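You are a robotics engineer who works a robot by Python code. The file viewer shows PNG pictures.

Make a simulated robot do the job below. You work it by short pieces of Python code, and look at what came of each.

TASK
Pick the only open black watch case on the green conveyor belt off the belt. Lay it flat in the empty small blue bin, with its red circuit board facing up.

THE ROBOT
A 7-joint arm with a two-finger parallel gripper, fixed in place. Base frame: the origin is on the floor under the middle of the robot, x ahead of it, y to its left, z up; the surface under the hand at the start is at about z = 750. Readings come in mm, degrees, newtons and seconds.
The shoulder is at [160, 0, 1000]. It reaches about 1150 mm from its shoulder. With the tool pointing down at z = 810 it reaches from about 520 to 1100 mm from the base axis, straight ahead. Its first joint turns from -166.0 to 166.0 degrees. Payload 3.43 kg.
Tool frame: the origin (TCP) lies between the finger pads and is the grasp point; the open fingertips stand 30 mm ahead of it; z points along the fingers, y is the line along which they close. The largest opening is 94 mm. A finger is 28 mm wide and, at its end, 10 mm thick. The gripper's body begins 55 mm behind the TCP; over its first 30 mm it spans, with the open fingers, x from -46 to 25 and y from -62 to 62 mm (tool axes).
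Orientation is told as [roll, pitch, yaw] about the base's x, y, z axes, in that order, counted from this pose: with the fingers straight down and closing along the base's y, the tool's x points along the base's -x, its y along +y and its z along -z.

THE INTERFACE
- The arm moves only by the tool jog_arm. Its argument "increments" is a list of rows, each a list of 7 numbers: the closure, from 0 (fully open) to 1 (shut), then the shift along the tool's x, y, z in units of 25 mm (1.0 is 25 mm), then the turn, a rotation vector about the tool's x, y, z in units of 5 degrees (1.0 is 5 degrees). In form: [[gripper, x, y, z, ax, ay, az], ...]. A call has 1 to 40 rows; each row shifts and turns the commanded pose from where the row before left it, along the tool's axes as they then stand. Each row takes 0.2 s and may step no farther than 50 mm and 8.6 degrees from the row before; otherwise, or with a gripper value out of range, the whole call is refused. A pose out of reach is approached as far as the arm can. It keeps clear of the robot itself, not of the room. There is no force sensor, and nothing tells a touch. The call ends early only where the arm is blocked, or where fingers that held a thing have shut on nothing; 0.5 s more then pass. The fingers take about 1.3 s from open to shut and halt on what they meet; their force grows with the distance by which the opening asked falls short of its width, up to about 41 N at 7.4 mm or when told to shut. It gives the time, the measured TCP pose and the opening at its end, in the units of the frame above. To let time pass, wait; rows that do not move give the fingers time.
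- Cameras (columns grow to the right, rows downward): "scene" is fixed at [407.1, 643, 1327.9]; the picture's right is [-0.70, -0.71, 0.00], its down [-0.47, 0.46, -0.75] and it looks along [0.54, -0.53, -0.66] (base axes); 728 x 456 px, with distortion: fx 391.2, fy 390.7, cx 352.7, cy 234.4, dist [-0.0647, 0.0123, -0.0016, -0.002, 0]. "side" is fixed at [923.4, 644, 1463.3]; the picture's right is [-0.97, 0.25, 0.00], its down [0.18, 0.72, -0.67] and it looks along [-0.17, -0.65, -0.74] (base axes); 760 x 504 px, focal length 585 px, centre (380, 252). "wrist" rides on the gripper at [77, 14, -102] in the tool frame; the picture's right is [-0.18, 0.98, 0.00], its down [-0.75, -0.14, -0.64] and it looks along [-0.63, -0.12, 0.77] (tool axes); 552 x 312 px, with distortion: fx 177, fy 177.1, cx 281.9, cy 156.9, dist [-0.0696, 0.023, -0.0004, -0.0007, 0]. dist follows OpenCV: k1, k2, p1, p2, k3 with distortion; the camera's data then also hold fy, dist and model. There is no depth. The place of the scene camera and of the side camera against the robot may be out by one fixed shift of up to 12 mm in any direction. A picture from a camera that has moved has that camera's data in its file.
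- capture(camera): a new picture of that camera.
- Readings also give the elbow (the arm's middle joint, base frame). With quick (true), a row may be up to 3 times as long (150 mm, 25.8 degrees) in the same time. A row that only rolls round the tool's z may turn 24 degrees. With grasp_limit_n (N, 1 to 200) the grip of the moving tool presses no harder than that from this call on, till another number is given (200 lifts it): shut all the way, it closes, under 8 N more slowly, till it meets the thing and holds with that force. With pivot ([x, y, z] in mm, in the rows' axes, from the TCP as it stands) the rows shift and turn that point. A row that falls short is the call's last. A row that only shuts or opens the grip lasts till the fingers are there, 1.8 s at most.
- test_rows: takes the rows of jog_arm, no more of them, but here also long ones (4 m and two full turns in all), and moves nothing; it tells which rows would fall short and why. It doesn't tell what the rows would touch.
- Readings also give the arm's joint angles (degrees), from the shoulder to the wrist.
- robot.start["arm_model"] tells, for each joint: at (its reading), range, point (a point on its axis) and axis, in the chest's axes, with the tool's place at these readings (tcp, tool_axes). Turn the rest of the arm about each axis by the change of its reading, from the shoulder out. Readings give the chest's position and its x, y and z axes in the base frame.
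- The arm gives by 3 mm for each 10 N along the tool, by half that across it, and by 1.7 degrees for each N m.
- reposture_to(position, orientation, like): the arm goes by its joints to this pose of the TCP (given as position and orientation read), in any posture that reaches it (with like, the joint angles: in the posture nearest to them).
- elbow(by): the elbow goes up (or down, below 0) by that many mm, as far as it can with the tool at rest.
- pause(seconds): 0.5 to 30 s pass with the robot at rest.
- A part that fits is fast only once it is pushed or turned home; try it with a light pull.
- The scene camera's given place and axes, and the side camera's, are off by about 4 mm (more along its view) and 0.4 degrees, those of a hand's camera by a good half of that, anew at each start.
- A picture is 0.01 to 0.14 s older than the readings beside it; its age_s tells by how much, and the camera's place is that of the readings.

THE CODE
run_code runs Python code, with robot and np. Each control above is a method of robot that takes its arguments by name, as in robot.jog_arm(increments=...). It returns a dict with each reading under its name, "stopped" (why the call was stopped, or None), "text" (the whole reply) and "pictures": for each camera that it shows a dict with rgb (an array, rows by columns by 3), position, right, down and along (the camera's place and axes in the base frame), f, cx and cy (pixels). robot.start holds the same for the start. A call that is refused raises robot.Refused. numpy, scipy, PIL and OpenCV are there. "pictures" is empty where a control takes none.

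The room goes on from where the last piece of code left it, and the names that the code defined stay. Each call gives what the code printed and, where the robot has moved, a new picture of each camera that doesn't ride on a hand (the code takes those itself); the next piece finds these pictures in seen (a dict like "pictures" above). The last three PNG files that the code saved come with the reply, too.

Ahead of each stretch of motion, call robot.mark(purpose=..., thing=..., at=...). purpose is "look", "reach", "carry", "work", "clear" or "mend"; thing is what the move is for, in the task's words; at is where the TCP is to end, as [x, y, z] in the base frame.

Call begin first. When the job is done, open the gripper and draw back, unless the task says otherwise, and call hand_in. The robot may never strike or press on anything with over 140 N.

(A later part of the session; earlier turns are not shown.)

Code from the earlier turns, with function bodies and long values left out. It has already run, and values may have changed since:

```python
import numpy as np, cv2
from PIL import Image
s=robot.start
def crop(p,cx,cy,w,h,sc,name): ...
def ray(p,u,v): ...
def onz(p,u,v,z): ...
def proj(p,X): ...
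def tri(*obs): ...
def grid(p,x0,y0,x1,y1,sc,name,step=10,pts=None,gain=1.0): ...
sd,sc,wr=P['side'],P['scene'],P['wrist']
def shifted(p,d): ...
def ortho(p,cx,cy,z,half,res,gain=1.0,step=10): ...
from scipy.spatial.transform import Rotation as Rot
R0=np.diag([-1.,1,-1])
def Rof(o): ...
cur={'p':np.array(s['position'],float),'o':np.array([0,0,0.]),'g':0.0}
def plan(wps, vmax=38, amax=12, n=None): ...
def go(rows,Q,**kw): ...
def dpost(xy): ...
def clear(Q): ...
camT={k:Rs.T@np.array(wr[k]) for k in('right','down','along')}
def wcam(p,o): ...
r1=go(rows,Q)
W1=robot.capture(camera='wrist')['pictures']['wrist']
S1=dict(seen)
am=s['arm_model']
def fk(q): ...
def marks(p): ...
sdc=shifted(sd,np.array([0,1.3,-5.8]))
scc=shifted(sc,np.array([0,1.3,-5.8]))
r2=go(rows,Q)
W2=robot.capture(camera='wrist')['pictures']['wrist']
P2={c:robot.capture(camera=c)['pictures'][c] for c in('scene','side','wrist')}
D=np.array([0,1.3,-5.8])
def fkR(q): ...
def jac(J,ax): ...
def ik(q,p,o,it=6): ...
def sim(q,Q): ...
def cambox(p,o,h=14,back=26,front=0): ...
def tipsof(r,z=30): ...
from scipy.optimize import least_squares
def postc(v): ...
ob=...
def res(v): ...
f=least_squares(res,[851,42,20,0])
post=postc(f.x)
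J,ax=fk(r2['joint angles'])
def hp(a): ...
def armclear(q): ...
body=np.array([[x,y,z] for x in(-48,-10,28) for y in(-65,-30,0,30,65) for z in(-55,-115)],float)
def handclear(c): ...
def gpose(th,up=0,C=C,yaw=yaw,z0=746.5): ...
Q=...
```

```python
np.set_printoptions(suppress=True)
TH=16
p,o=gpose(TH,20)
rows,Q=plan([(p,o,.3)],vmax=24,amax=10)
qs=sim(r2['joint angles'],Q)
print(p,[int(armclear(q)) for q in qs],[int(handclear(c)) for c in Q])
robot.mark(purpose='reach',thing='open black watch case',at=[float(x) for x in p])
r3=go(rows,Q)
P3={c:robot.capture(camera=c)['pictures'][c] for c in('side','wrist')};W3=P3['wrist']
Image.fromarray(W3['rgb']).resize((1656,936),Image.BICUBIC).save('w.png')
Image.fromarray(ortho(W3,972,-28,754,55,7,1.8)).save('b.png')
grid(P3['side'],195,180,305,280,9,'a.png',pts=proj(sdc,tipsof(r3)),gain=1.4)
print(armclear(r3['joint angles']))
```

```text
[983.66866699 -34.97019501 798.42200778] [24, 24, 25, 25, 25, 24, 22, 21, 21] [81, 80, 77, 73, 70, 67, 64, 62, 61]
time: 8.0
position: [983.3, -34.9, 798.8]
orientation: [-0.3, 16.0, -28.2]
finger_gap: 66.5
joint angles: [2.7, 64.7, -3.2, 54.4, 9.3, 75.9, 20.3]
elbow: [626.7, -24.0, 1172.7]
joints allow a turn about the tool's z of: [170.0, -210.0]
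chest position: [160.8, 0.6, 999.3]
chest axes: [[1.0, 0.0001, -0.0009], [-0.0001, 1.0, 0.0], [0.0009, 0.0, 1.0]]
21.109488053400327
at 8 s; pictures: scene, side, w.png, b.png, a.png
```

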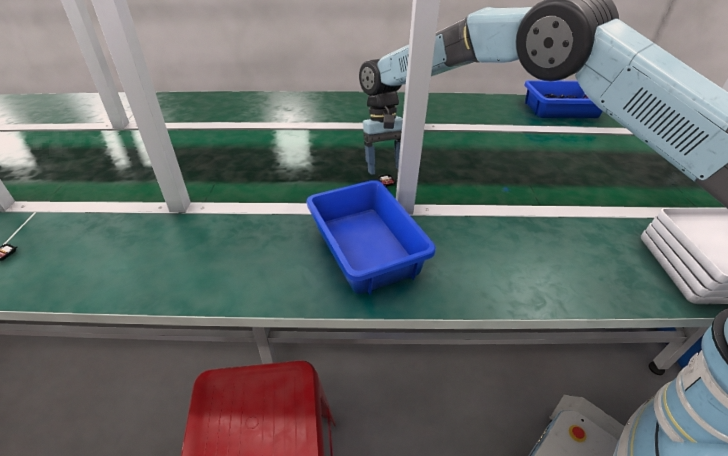

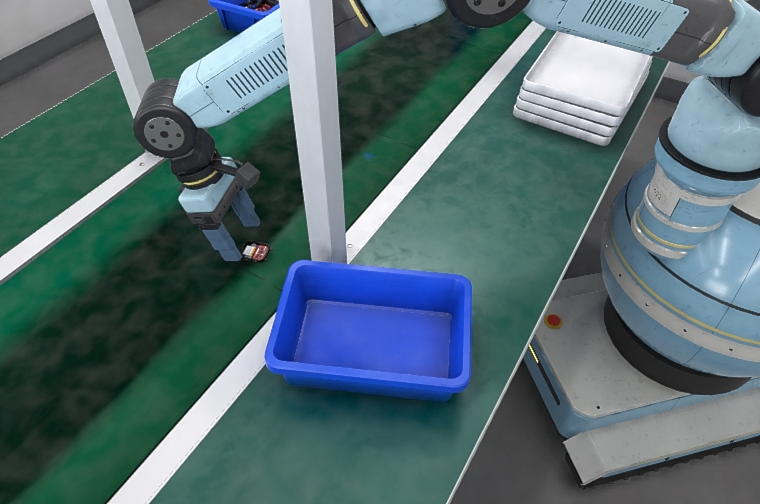

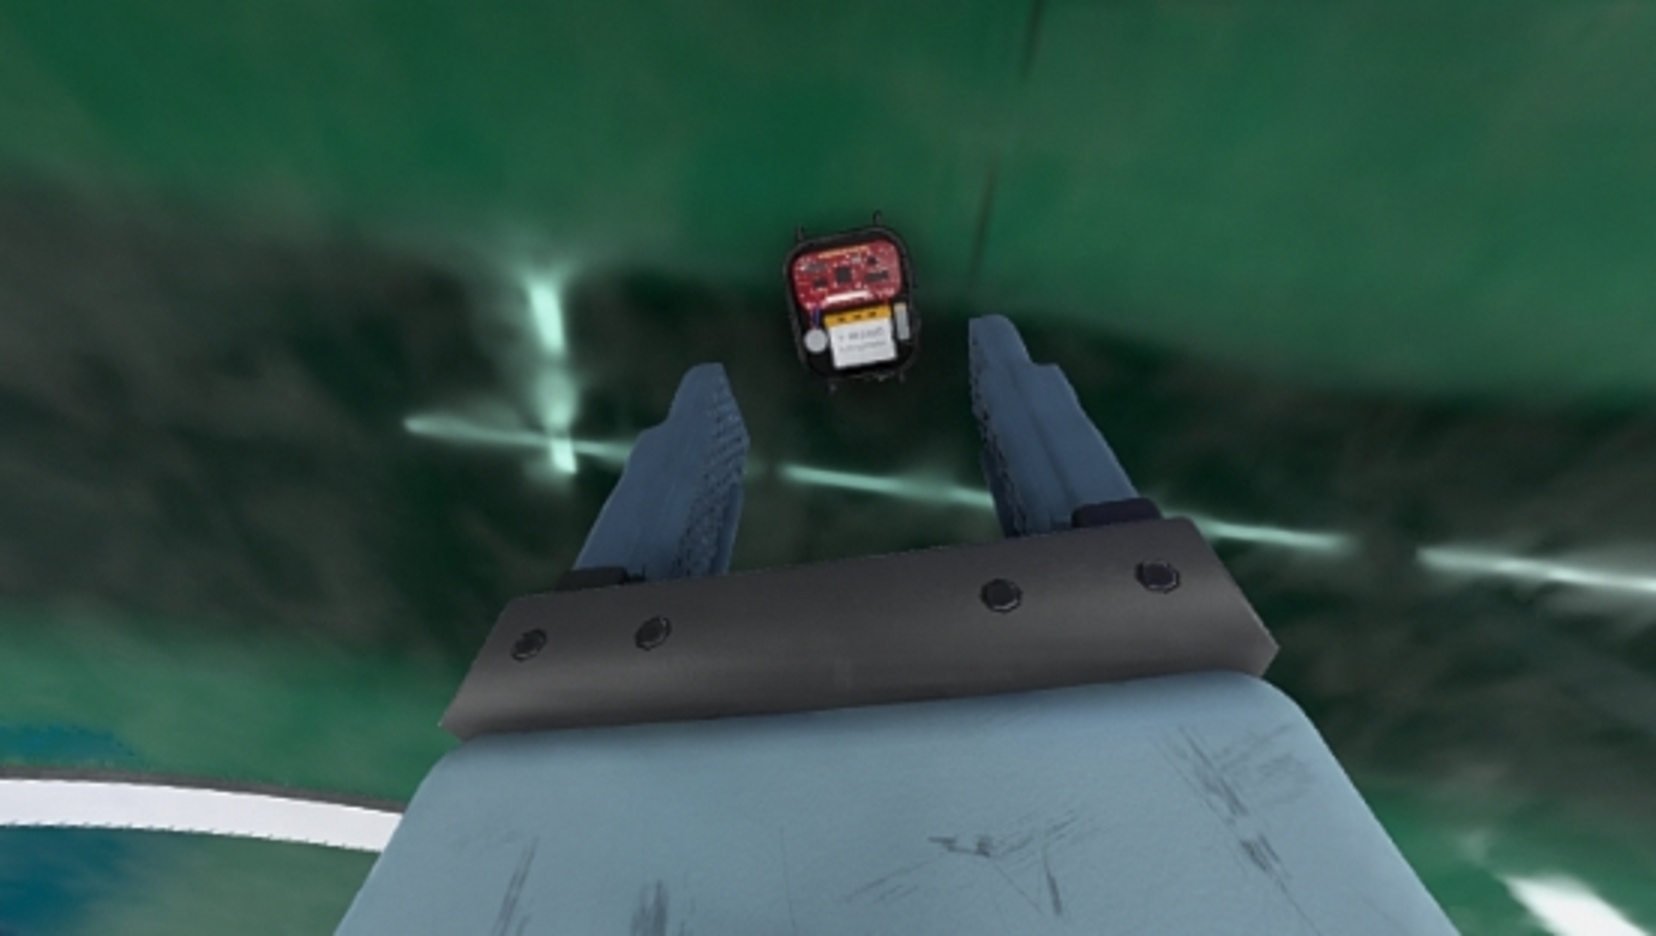

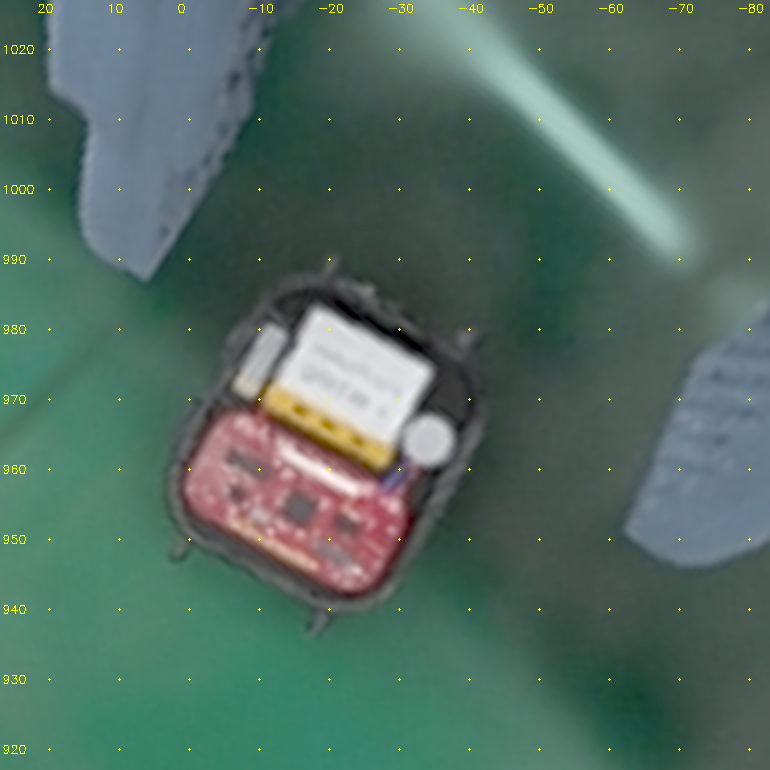

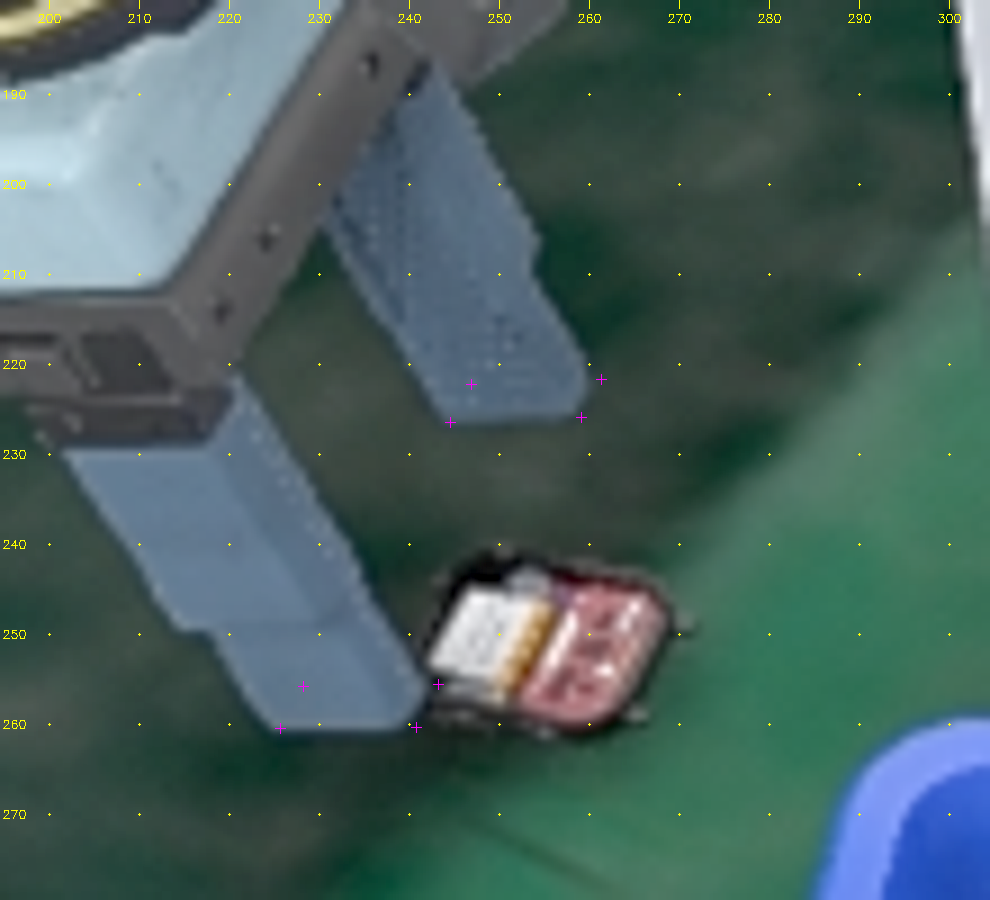

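```python
rp=robot.pause(seconds=0.5); print(rp['time'])
W4=robot.capture(camera='wrist')['pictures']['wrist']
Image.fromarray(np.hstack([ortho(W3,964,-20,754,40,8,1.8),ortho(W4,964,-20,754,40,8,1.8)])).save('b.png')
print('motor',tri((sdc,253,244.6),(W3,271.3,113.2)))
R=Rof(r3['orientation']);p3=np.array(r3['position'])
def intool(W,u,v,z,r):
    R=Rof(r['orientation']);o,d=ray(W,u,v);o=R.T@(o-np.array(r['position']));d=R.T@d;return (o+d*(z-o[2])/d[2]).round(1)
print('tips in wrist',intool(W3,240.3,121,30,r3),intool(W3,322.8,106,30,r3))
C=np.array([963.3,-20.8])
for th in(16,19,21,23,25):
    rows,Q=plan([(*gpose(th,0,C),.3)],vmax=12,amax=6)
    qs=sim(r3['joint angles'],Q)
    print(th,Q[-1].round(1),'arm',[int(armclear(q)) for q in qs],'hand',[int(handclear(c)) for c in Q])
```

```text
8.5
motor (array([963.9, -34.5, 753.7]), [0.2, 0.2])
tips in wrist [ 10.6 -32.7  30. ] [11.3 35.5 30. ]
16 [970.6 -24.7 779.2   0.   16.  -28.    0.3] arm [21, 20, 18, 16, 14, 13] hand [61, 60, 56, 50, 46, 45]
19 [971.9 -25.4 779.4   0.   19.  -28.    0.3] arm [21, 21, 20, 19, 18, 18] hand [61, 61, 59, 56, 54, 53]
21 [972.8 -25.8 779.5   0.   21.  -28.    0.3] arm [21, 21, 21, 21, 21, 21] hand [61, 61, 61, 60, 59, 59]
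23 [973.6 -26.3 779.6   0.   23.  -28.    0.3] arm [21, 21, 21, 22, 23, 24, 24] hand [61, 62, 62, 63, 64, 65, 65]
25 [974.5 -26.8 779.6   0.   25.  -28.    0.3] arm [21, 21, 22, 23, 25, 26, 27, 27] hand [61, 62, 63, 65, 67, 69, 71, 71]
at 8 s; pictures: scene, side, b.png
```

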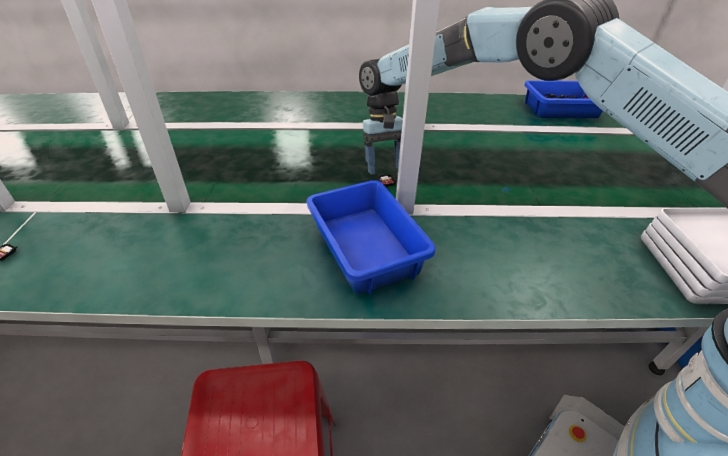

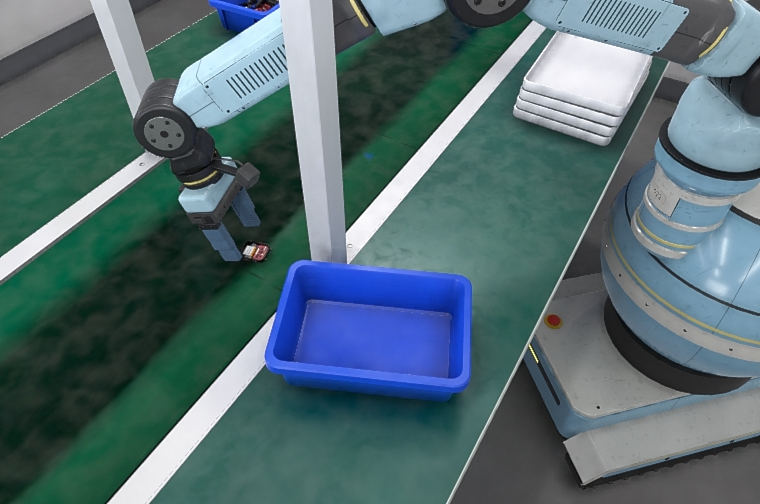

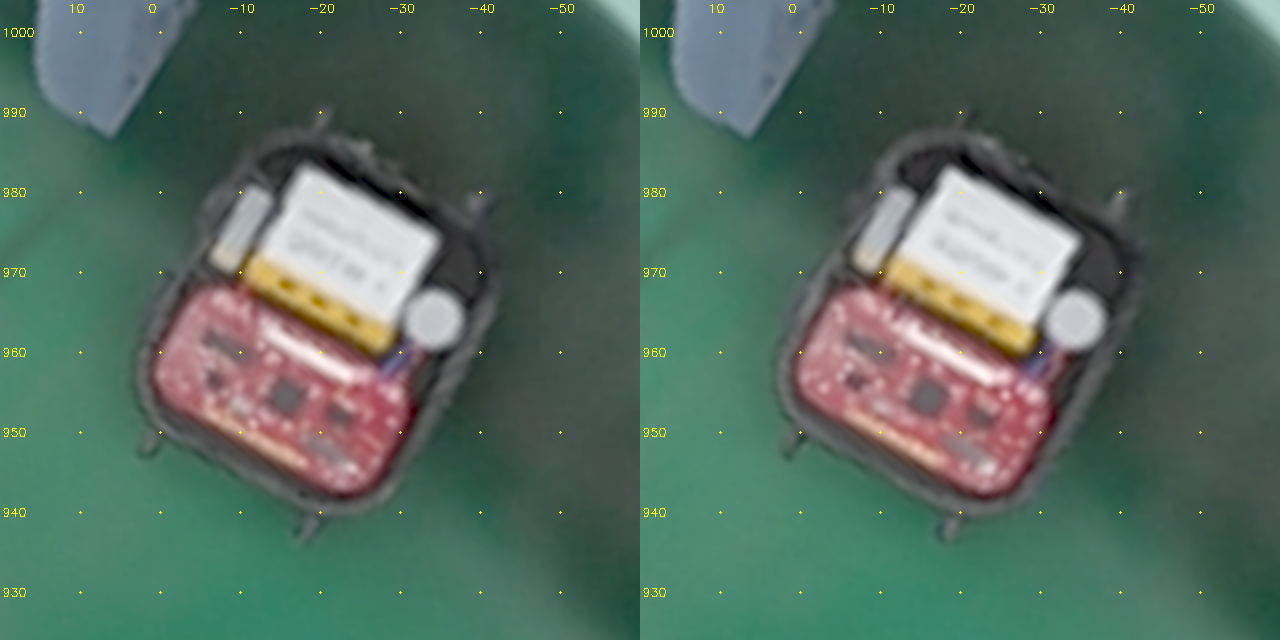

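```python
TH=19;C=np.array([963.3,-21.0])
p,o=gpose(TH,0,C)
rows,Q=plan([(p,o,.4)],vmax=12,amax=6)
robot.mark(purpose='reach',thing='open black watch case',at=[float(x) for x in p])
r4=go(rows,Q)
P4={c:robot.capture(camera=c)['pictures'][c] for c in('side','wrist')}
grid(P4['wrist'],210,70,360,200,7,'w.png',gain=1.5)
grid(P4['side'],205,190,315,290,9,'a.png',pts=proj(sdc,tipsof(r4)),gain=1.4)
print(armclear(r4['joint angles']),np.array(tipsof(r4))[:,2].min())
```

```text
time: 9.7
position: [971.9, -26.6, 781.8]
orientation: [0.1, 18.7, -28.1]
finger_gap: 56.8
joint angles: [2.7, 65.3, -2.4, 55.8, 10.1, 76.3, 20.1]
elbow: [628.6, -25.1, 1167.7]
joints allow a turn about the tool's z of: [170.0, -220.0]
chest position: [160.8, 0.6, 999.3]
chest axes: [[1.0, 0.0001, -0.0009], [-0.0001, 1.0, 0.0], [0.0009, 0.0, 1.0]]
18.40557725249228 748.8316704700184
at 10 s; pictures: scene, side, w.png, a.png
```

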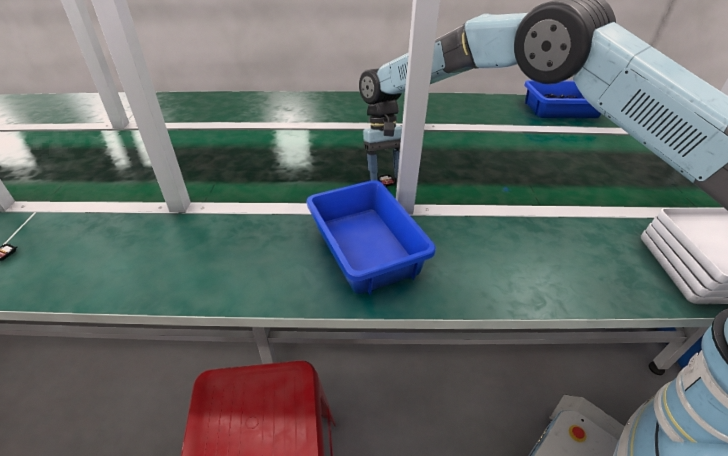

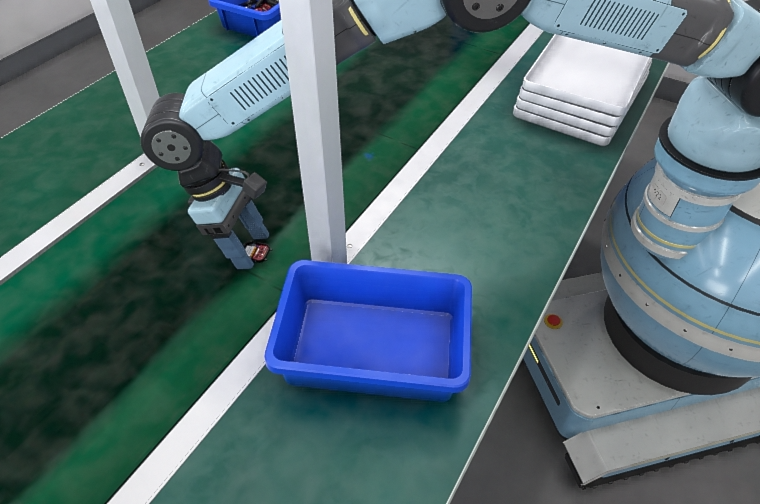

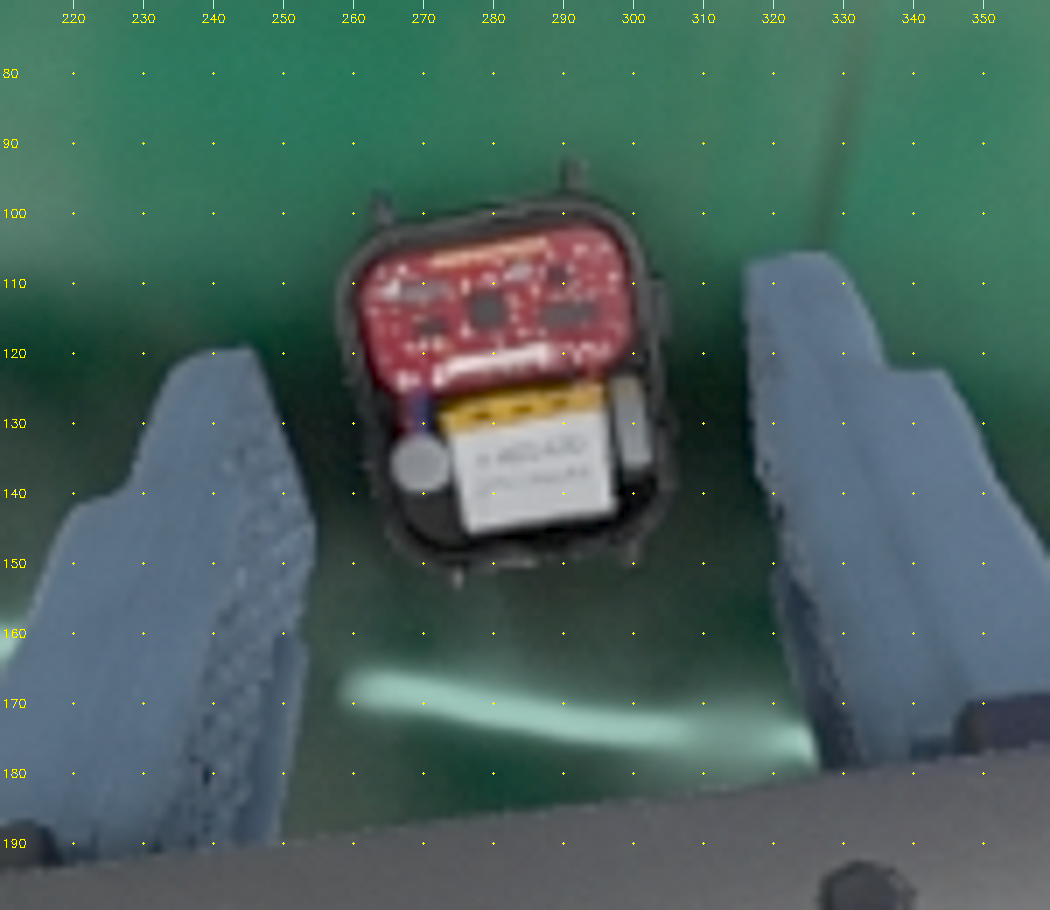

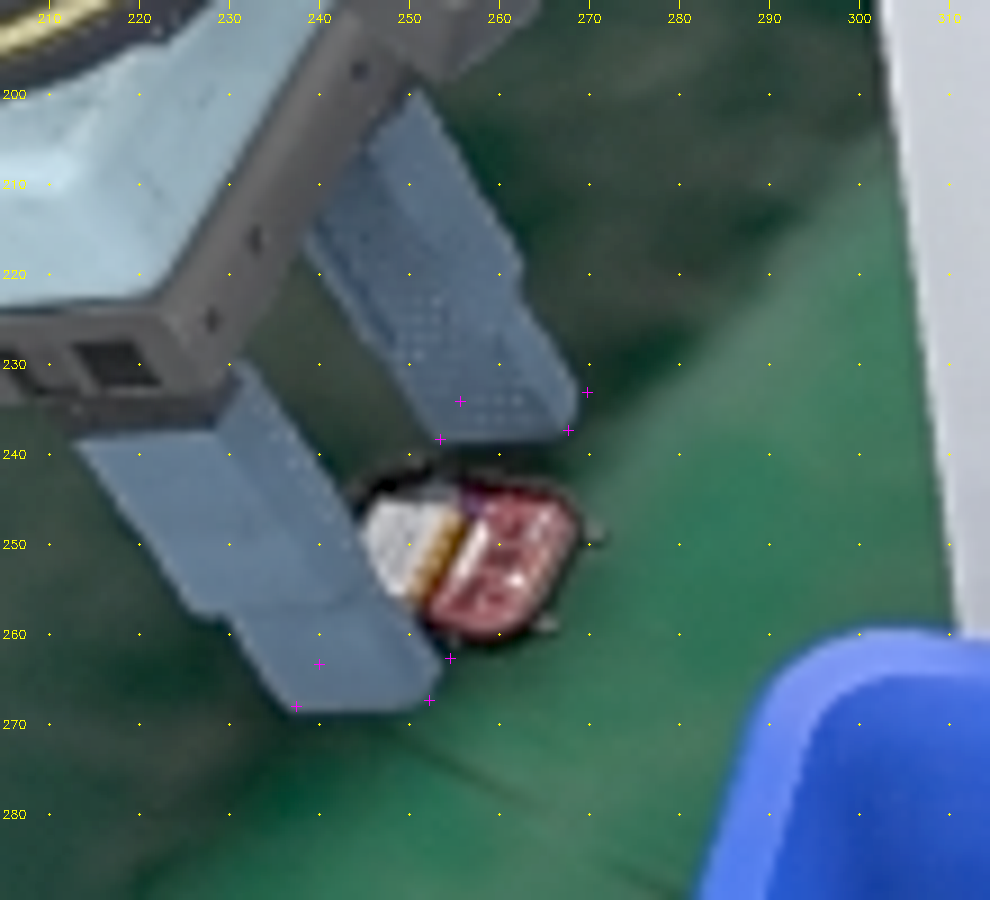

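```python
def tcp_from(W):
    M=np.array([W[k] for k in('right','down','along')]).T@np.array([camT[k] for k in('right','down','along')])
    return (W['position']-M@camT['position']).round(1),Rot.from_matrix(M@R0.T).as_euler('xyz',degrees=True).round(2)
W5=P4['wrist']
for W,r in((W1,r1),(W2,r2),(W3,r3),(W4,rp),(W5,r4)): print(tcp_from(W),r['position'],r['orientation'],fk(r['joint angles'])[0][7].round(1))
sd3=shifted(P3['side'],D)
for A,B,c,h in((sdc,W4,(950,30),18),(sdc,W5,(950,30),18),(sdc,W4,(920,-70),22),(sdc,W5,(920,-70),22),(W1,W4,(920,-70),22),(W1,W5,(920,-70),22),(sdc,W4,(1020,40),25),(sdc,W5,(1020,40),25),(W2,W4,(1020,40),22),(W2,W5,(1020,40),22),(W1,W5,(1020,40),22)):
    zs=np.arange(735,760,.5);sc_=[np.corrcoef(hp(ortho(A,*c,z,h,1,1.5,5000)).ravel(),hp(ortho(B,*c,z,h,1,1.5,5000)).ravel())[0,1] for z in zs]
    print(c,zs[np.argmax(sc_)],round(max(sc_),2))
print('motor',tri((sdc,253,244.6),(W5,269.6,135.7)),'lug',tri((sdc,270.5,249.3),(W5,264,99.5)),tri((sdc,265.3,259),(W5,291,94.3)))
```

```text
(array([ 938.8, -118.7,  886.5]), array([ -0.15,   0.41, -13.73])) [939.8, -118.7, 886.5] [-0.2, 0.3, -13.8] [ 939.5 -117.9  889.6]
(array([1017.9,  -77.1,  809.6]), array([ -0.17,   0.16, -40.71])) [1019.1, -78.1, 808.3] [-0.1, 0.1, -40.7] [1018.8  -77.1  812.3]
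(array([983.8, -35.7, 797.6]), array([ -0.37,  15.98, -28.21])) [983.3, -34.9, 798.8] [-0.3, 16.0, -28.2] [983.4 -35.8 801.4]
(array([983.7, -35.4, 798.1]), array([ -0.35,  15.97, -28.22])) [984.7, -36.3, 798.8] [-0.3, 15.9, -28.2] [983.8 -34.4 802.8]
(array([970.3, -25.2, 780.5]), array([  0.29,  18.9 , -28.03])) [971.9, -26.6, 781.8] [0.1, 18.7, -28.1] [971.3 -25.1 785.1]
(950, 30) 746.0 0.96
(950, 30) 747.0 0.96
(920, -70) 744.5 0.86
(920, -70) 751.0 0.55
(920, -70) 742.5 0.82
(920, -70) 738.0 0.43
(1020, 40) 746.0 0.4
(1020, 40) 753.5 0.37
(1020, 40) 759.5 0.29
(1020, 40) 752.0 0.25
(1020, 40) 735.0 0.13
motor (array([962.8, -32.8, 755.2]), [0.8, 0.8]) lug (array([936.7, -17.5, 753.2]), [0.6, 0.6]) (array([947.2,   2.1, 753.9]), [0.8, 0.8])
at 10 s; pictures: none, as the robot has not moved
```

```python
robot.mark(purpose='reach',thing='open black watch case',at=[float(x) for x in cur['p']])
r5=robot.jog_arm(increments=[[1,0,0,0,0,0,0]],grasp_limit_n=18);cur['g']=1.0;print(r5['text'])
P5={c:robot.capture(camera=c)['pictures'][c] for c in('side','wrist')}
print(tcp_from(P5['wrist']))
grid(P5['wrist'],210,70,360,200,7,'w.png',gain=1.5)
wps=[([969,-36,812],[0,19,-28],1),([930,-85,862],[0,19,-26],1),([830,-118,888],[0,19,-24],1),([715,-72,896],[0,19,-23],1),([662,50,898],[0,19,-23],1),([700,172,896],[0,19,-23],1),([775,212,882],[0,19,-23],1),([810,212,835],[0,19,-23],1)]
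rows,Q=plan(wps,vmax=40,amax=12)
qs=sim(r5['joint angles'],Q)
for c,q in zip(Q,qs): print(c[:3].round(),int(armclear(q)),int(handclear(c)),q.round())
print(robot.test_rows(increments=rows)['text'])
```

```text
time: 11.3
position: [972.3, -26.6, 780.5]
orientation: [0.1, 19.1, -28.2]
finger_gap: 37.5
joint angles: [2.7, 65.6, -2.4, 55.3, 10.1, 76.8, 20.2]
elbow: [631.3, -23.1, 1163.2]
joints allow a turn about the tool's z of: [170.0, -220.0]
chest position: [160.7, 0.6, 999.3]
chest axes: [[1.0, 0.0, -0.0008], [0.0, 1.0, 0.0], [0.0008, 0.0, 1.0]]
(array([971.4, -25.3, 781.6]), array([ -0.03,  19.02, -28.18]))
[972. -26. 779.] 18 53 [ 3. 66. -2. 55. 10. 77. 20.]
[972. -27. 785.] 19 54 [ 3. 65. -2. 55. 10. 77. 20.]
[970. -32. 802.] 23 56 [ 3. 64. -3. 56. 10. 78. 20.]
[964. -46. 826.] 34 60 [ 4. 62. -3. 57. 10. 79. 19.]
[946. -70. 850.] 54 63 [ 5. 58. -3. 61.  9. 79. 16.]
[919. -92. 867.] 73 60 [ 7. 54. -3. 67.  8. 77. 14.]
[ 885. -107.  878.] 90 66 [ 8. 50. -3. 75.  7. 74. 11.]
[ 848. -117.  886.] 104 70 [ 9. 46. -4. 82.  7. 71.  9.]
[ 810. -116.  890.] 111 71 [ 9. 42. -4. 89.  7. 68.  8.]
[ 772. -105.  893.] 109 76 [ 9. 38. -4. 96.  7. 65.  8.]
[738. -88. 895.] 101 73 [  8.  35.  -3. 103.   7.  62.   8.]
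[708. -64. 896.] 95 65 [  6.  32.  -3. 108.   7.  59.   9.]
[686. -32. 897.] 86 57 [  4.  29.  -2. 112.   8.  57.  12.]
[671.   4. 898.] 73 50 [  1.  28.  -1. 115.   9.  55.  15.]
[662.  42. 898.] 64 62 [ -1.  27.   0. 116.  10.  54.  18.]
[665.  80. 898.] 58 75 [ -4.  28.   1. 115.  10.  54.  21.]
[674. 118. 897.] 61 82 [ -7.  29.   2. 113.  11.  55.  25.]
[689. 154. 897.] 73 83 [-10.  31.   3. 110.  12.  56.  28.]
[713. 184. 895.] 78 75 [-12.  33.   3. 105.  12.  57.  30.]
[746. 204. 890.] 77 66 [-13.  37.   3.  99.  11.  60.  32.]
[781. 212. 878.] 74 51 [-13.  41.   3.  93.  11.  62.  32.]
[799. 212. 856.] 69 48 [-13.  44.   3.  90.  11.  62.  32.]
[808. 212. 840.] 67 49 [-13.  46.   3.  89.  11.  61.  31.]
[810. 212. 835.] 66 49 [-13.  47.   3.  88.  11.  61.  31.]
every row is in reach
at 11 s; pictures: scene, side, w.png
```

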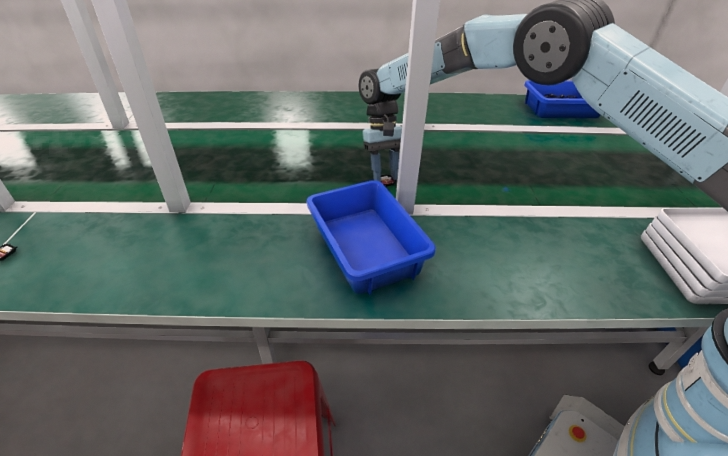

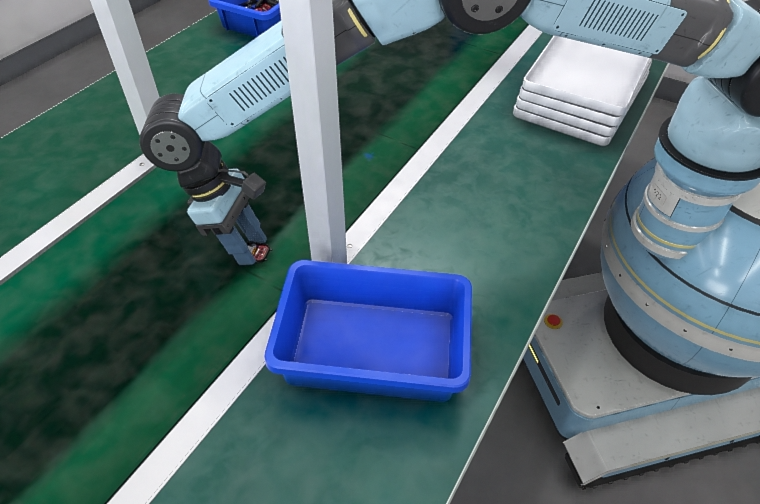

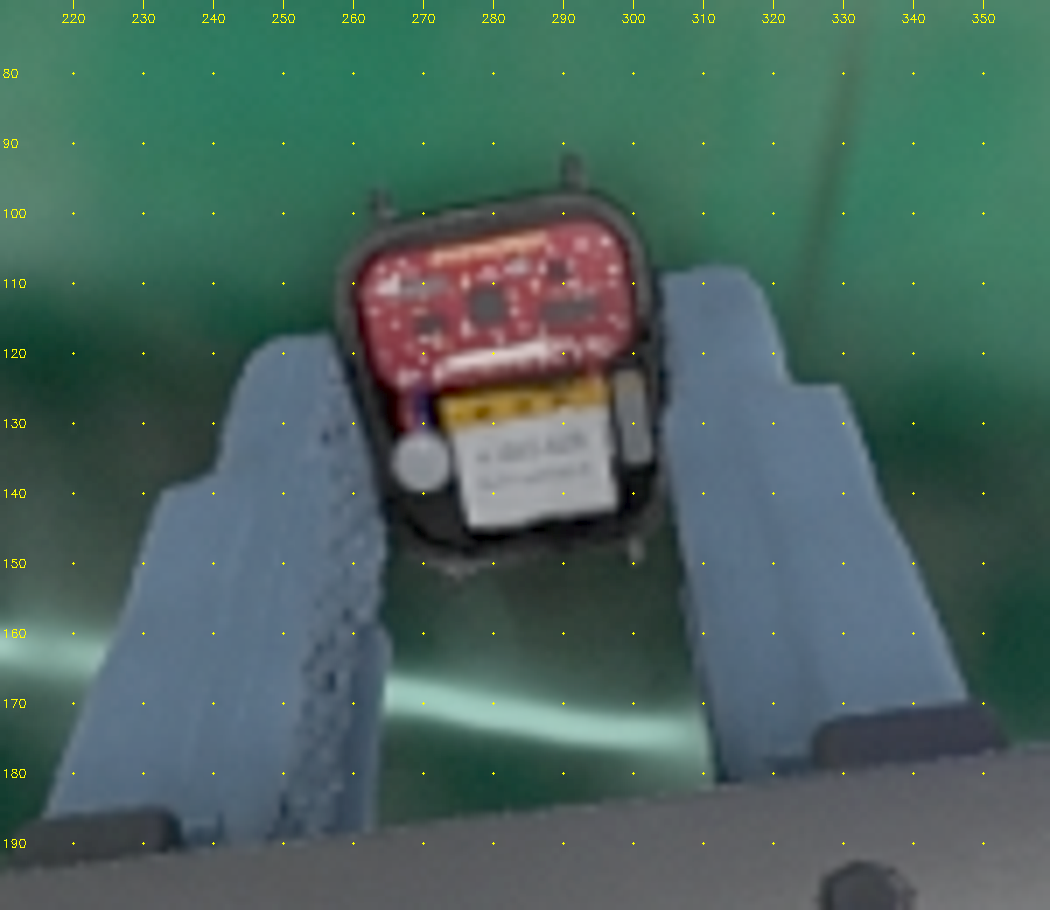

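```python
wps[-1]=([812,210,825],[0,19,-23],1)
rows,Q=plan(wps,vmax=38,amax=11)
robot.mark(purpose='carry',thing='open black watch case',at=[812,210,825])
r6=go(rows,Q)
P6={c:robot.capture(camera=c)['pictures'][c] for c in('side','wrist','scene')}
print(tcp_from(P6['wrist']))
grid(P6['wrist'],0,0,552,312,3,'w.png',step=20)
grid(P6['wrist'],210,70,360,200,7,'b.png',gain=1.5)
```

```text
time: 16.5
position: [812.2, 208.9, 826.5]
orientation: [-0.1, 19.2, -23.2]
finger_gap: 37.5
joint angles: [-12.6, 47.3, 2.8, 88.0, 11.0, 60.4, 31.1]
elbow: [545.6, 88.8, 1304.7]
joints allow a turn about the tool's z of: [170.0, -250.0]
chest position: [160.7, 0.6, 999.3]
chest axes: [[1.0, 0.0, -0.0008], [0.0, 1.0, 0.0], [0.0008, 0.0, 1.0]]
(array([811.2, 209.7, 827.4]), array([ -0.01,  19.26, -23.2 ]))
at 17 s; pictures: scene, side, w.png, b.png
```

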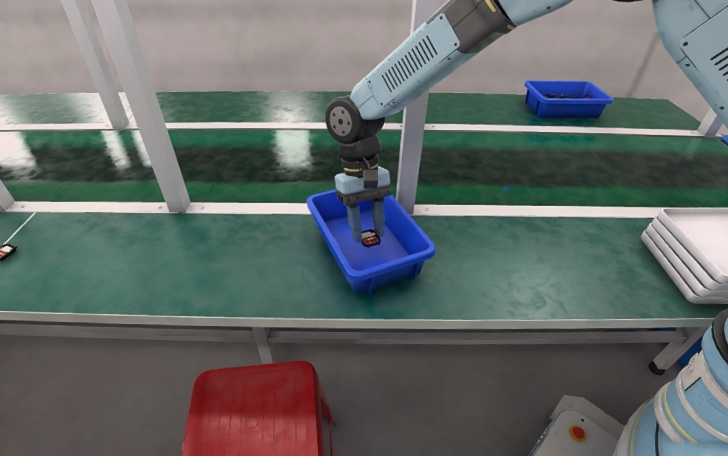

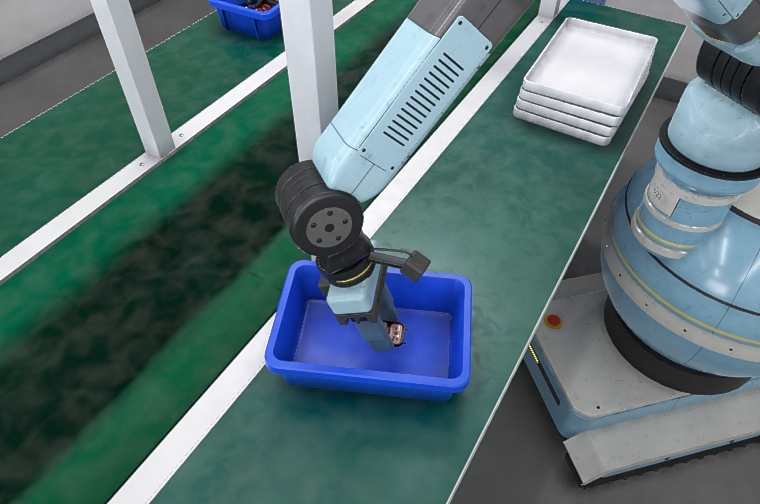

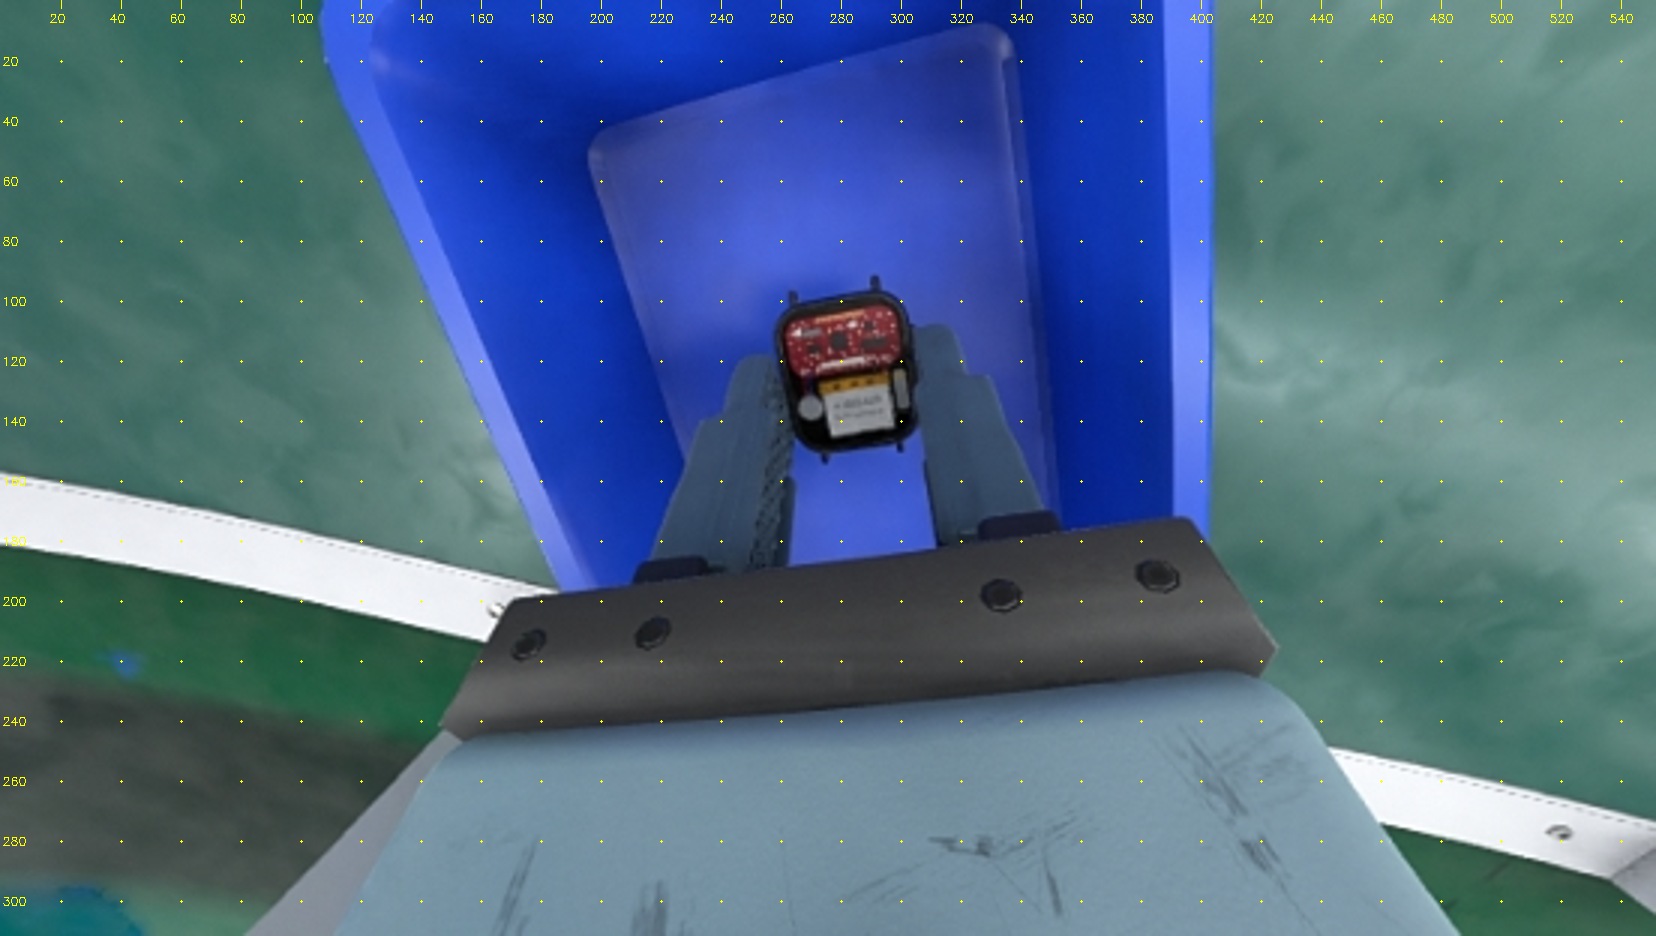

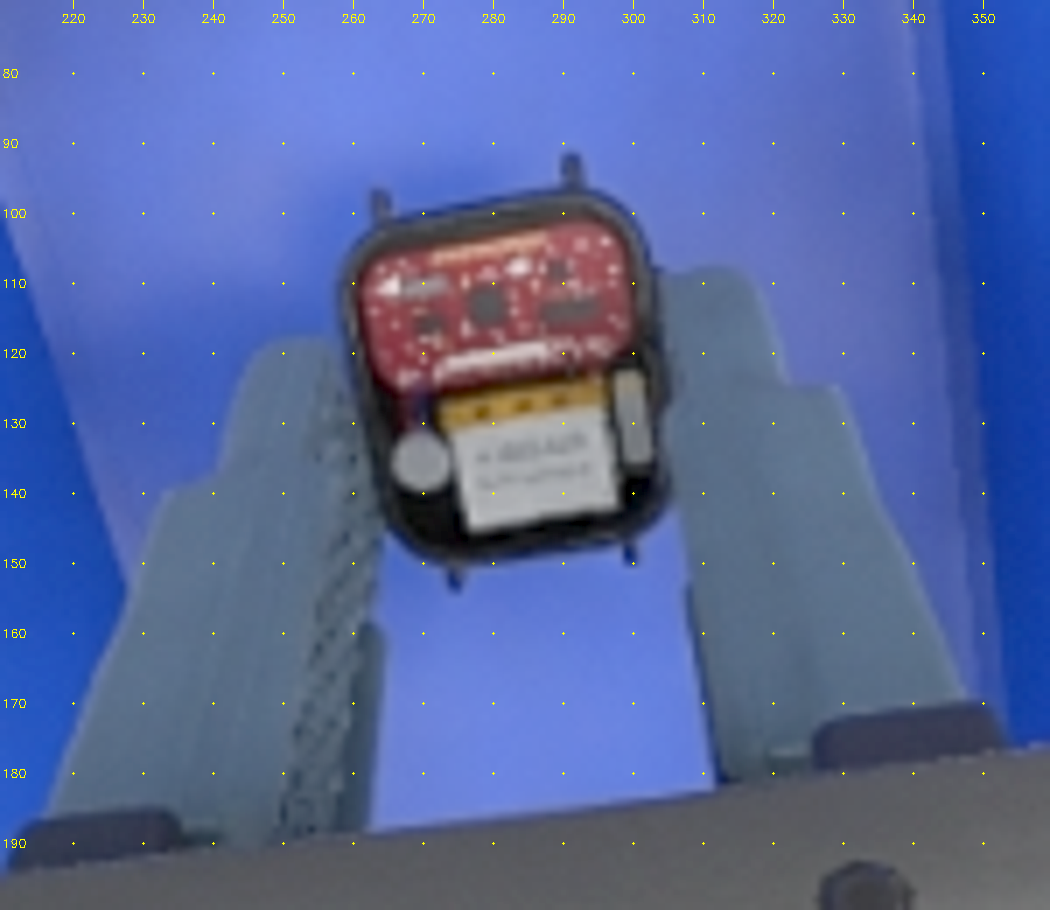

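```python
W6=P6['wrist']
u=np.array([np.cos(np.radians(-23)),np.sin(np.radians(-23)),0]);v=np.array([-u[1],u[0],0]);B0=np.array([820,203,0])
for z in(748,752,756,760,764):
    f=lambda p,a,b,ax_: round(float((onz(p,a,b,z)-B0)@ax_),1)
    print(z,'-y edge: wrist',f(W6,199,66,v),f(W6,210,98,v),f(W6,228,153,v),'side',f(sdc,400,307.5,v),f(sdc,440,311.3,v),'scene',f(scc,390,231.5,v),
      '| +y edge',f(W6,344,72,v),f(W6,352.5,169,v),'w0',f(wr,450,90,v),f(wr,404,152,v),'| near',f(W6,260,25.5,u),f(sdc,449.5,340,u),'| far',f(sdc,300,328,u),f(scc,350,213.5,u))
print('corner',tri((W6,197.5,45),(sdc,450.5,313.5)))
print('screw',tri((W6,165.5,203),(sdc,349.3,245.5)),'blue',tri((W6,41,220.5),(wr,226.5,116.5),(sdc,368.5,156)))
Image.fromarray(np.hstack([ortho(W6,780,215,756,100,3.5,1.3,20),ortho(sdc,780,215,756,100,3.5,1.3,20)])).save('b.png')
```

```text
748 -y edge: wrist -77.2 -75.3 -73.2 side -76.3 -78.2 scene -75.5 | +y edge 72.0 75.5 w0 73.9 84.7 | near -112.9 -106.3 | far 111.1 127.6
752 -y edge: wrist -75.3 -73.4 -71.4 side -73.3 -75.3 scene -73.3 | +y edge 70.9 74.3 w0 69.8 80.5 | near -111.6 -106.1 | far 110.0 122.8
756 -y edge: wrist -73.4 -71.6 -69.5 side -70.4 -72.3 scene -71.0 | +y edge 69.9 73.2 w0 65.7 76.3 | near -110.3 -105.9 | far 108.9 118.1
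760 -y edge: wrist -71.5 -69.7 -67.7 side -67.4 -69.3 scene -68.8 | +y edge 68.8 72.0 w0 61.6 72.1 | near -109.0 -105.8 | far 107.9 113.4
764 -y edge: wrist -69.7 -67.9 -65.9 side -64.4 -66.4 scene -66.6 | +y edge 67.7 70.9 w0 57.4 67.9 | near -107.8 -105.6 | far 106.8 108.6
corner (array([699.1, 184.5, 765.2]), [0.4, 0.4])
screw (array([810.8,   3.3, 750.5]), [0.4, 0.4]) blue (array([ 723.4, -222.9,  744.6]), [1.1, 0.5, 1.5])
at 17 s; pictures: b.png
```

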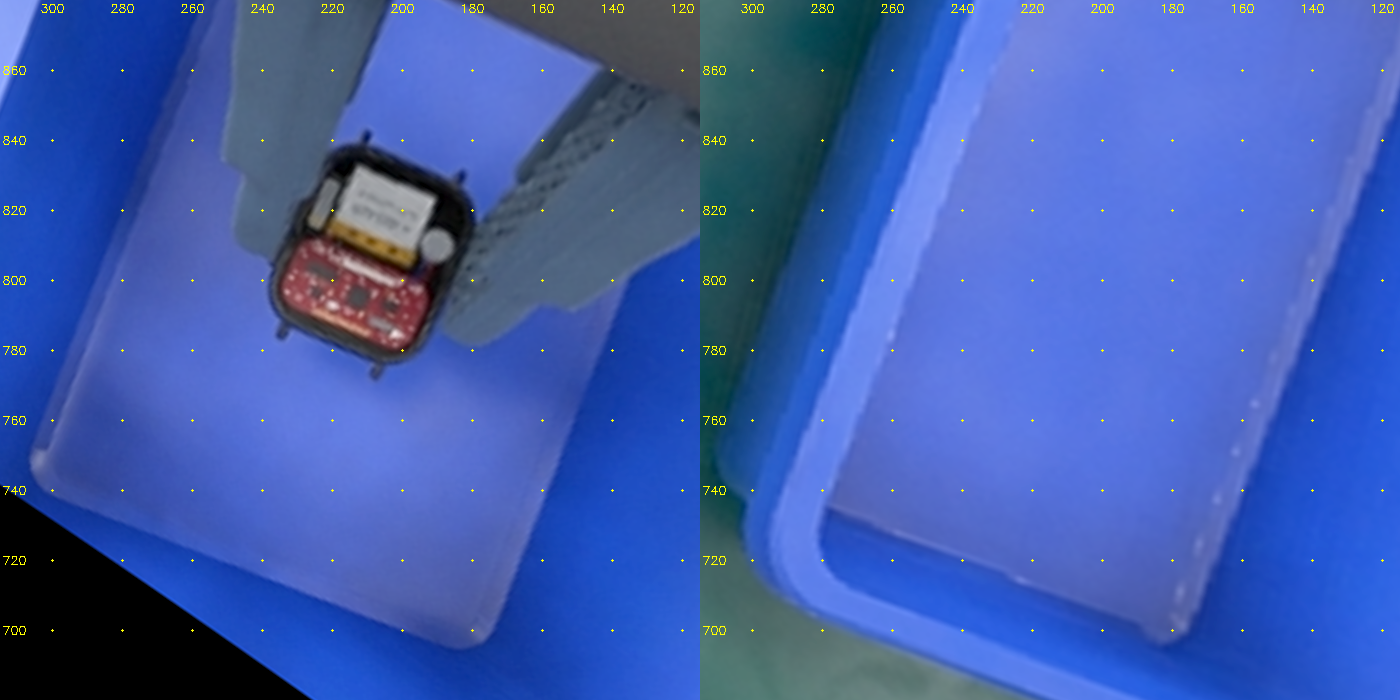

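```python
rows,Q=plan([([813,209,788],[0,19,-23],1)],vmax=12,amax=4)
print(Q[:,2].round(1))
robot.mark(purpose='carry',thing='open black watch case',at=[813,209,788])
r7=go(rows,Q)
P7={c:robot.capture(camera=c)['pictures'][c] for c in('side','wrist','scene')}
print(tcp_from(P7['wrist']),fk(r7['joint angles'])[0][7],fk(r6['joint angles'])[0][7])
grid(P7['wrist'],0,0,552,312,3,'w.png',step=20)
grid(P7['wrist'],210,70,360,200,7,'b.png',gain=1.5)
grid(P7['scene'],330,205,420,285,10,'a.png',gain=1.3)
```

```text
[825.  823.5 818.8 811.1 801.9 794.2 789.5 788. ]
time: 18.2
position: [813.9, 207.6, 790.2]
orientation: [-0.1, 19.2, -23.2]
finger_gap: 37.5
joint angles: [-12.4, 50.4, 2.9, 87.8, 11.1, 57.6, 30.4]
elbow: [561.6, 88.9, 1285.6]
joints allow a turn about the tool's z of: [170.0, -250.0]
chest position: [160.7, 0.6, 999.3]
chest axes: [[1.0, 0.0, -0.0008], [0.0, 1.0, 0.0], [0.0008, 0.0, 1.0]]
(array([811.2, 209.1, 790.2]), array([ -0.03,  19.24, -23.22])) [813.03278383 209.27628705 791.67337783] [811.50859725 210.57833712 830.28781219]
at 18 s; pictures: scene, side, w.png, b.png, a.png
```

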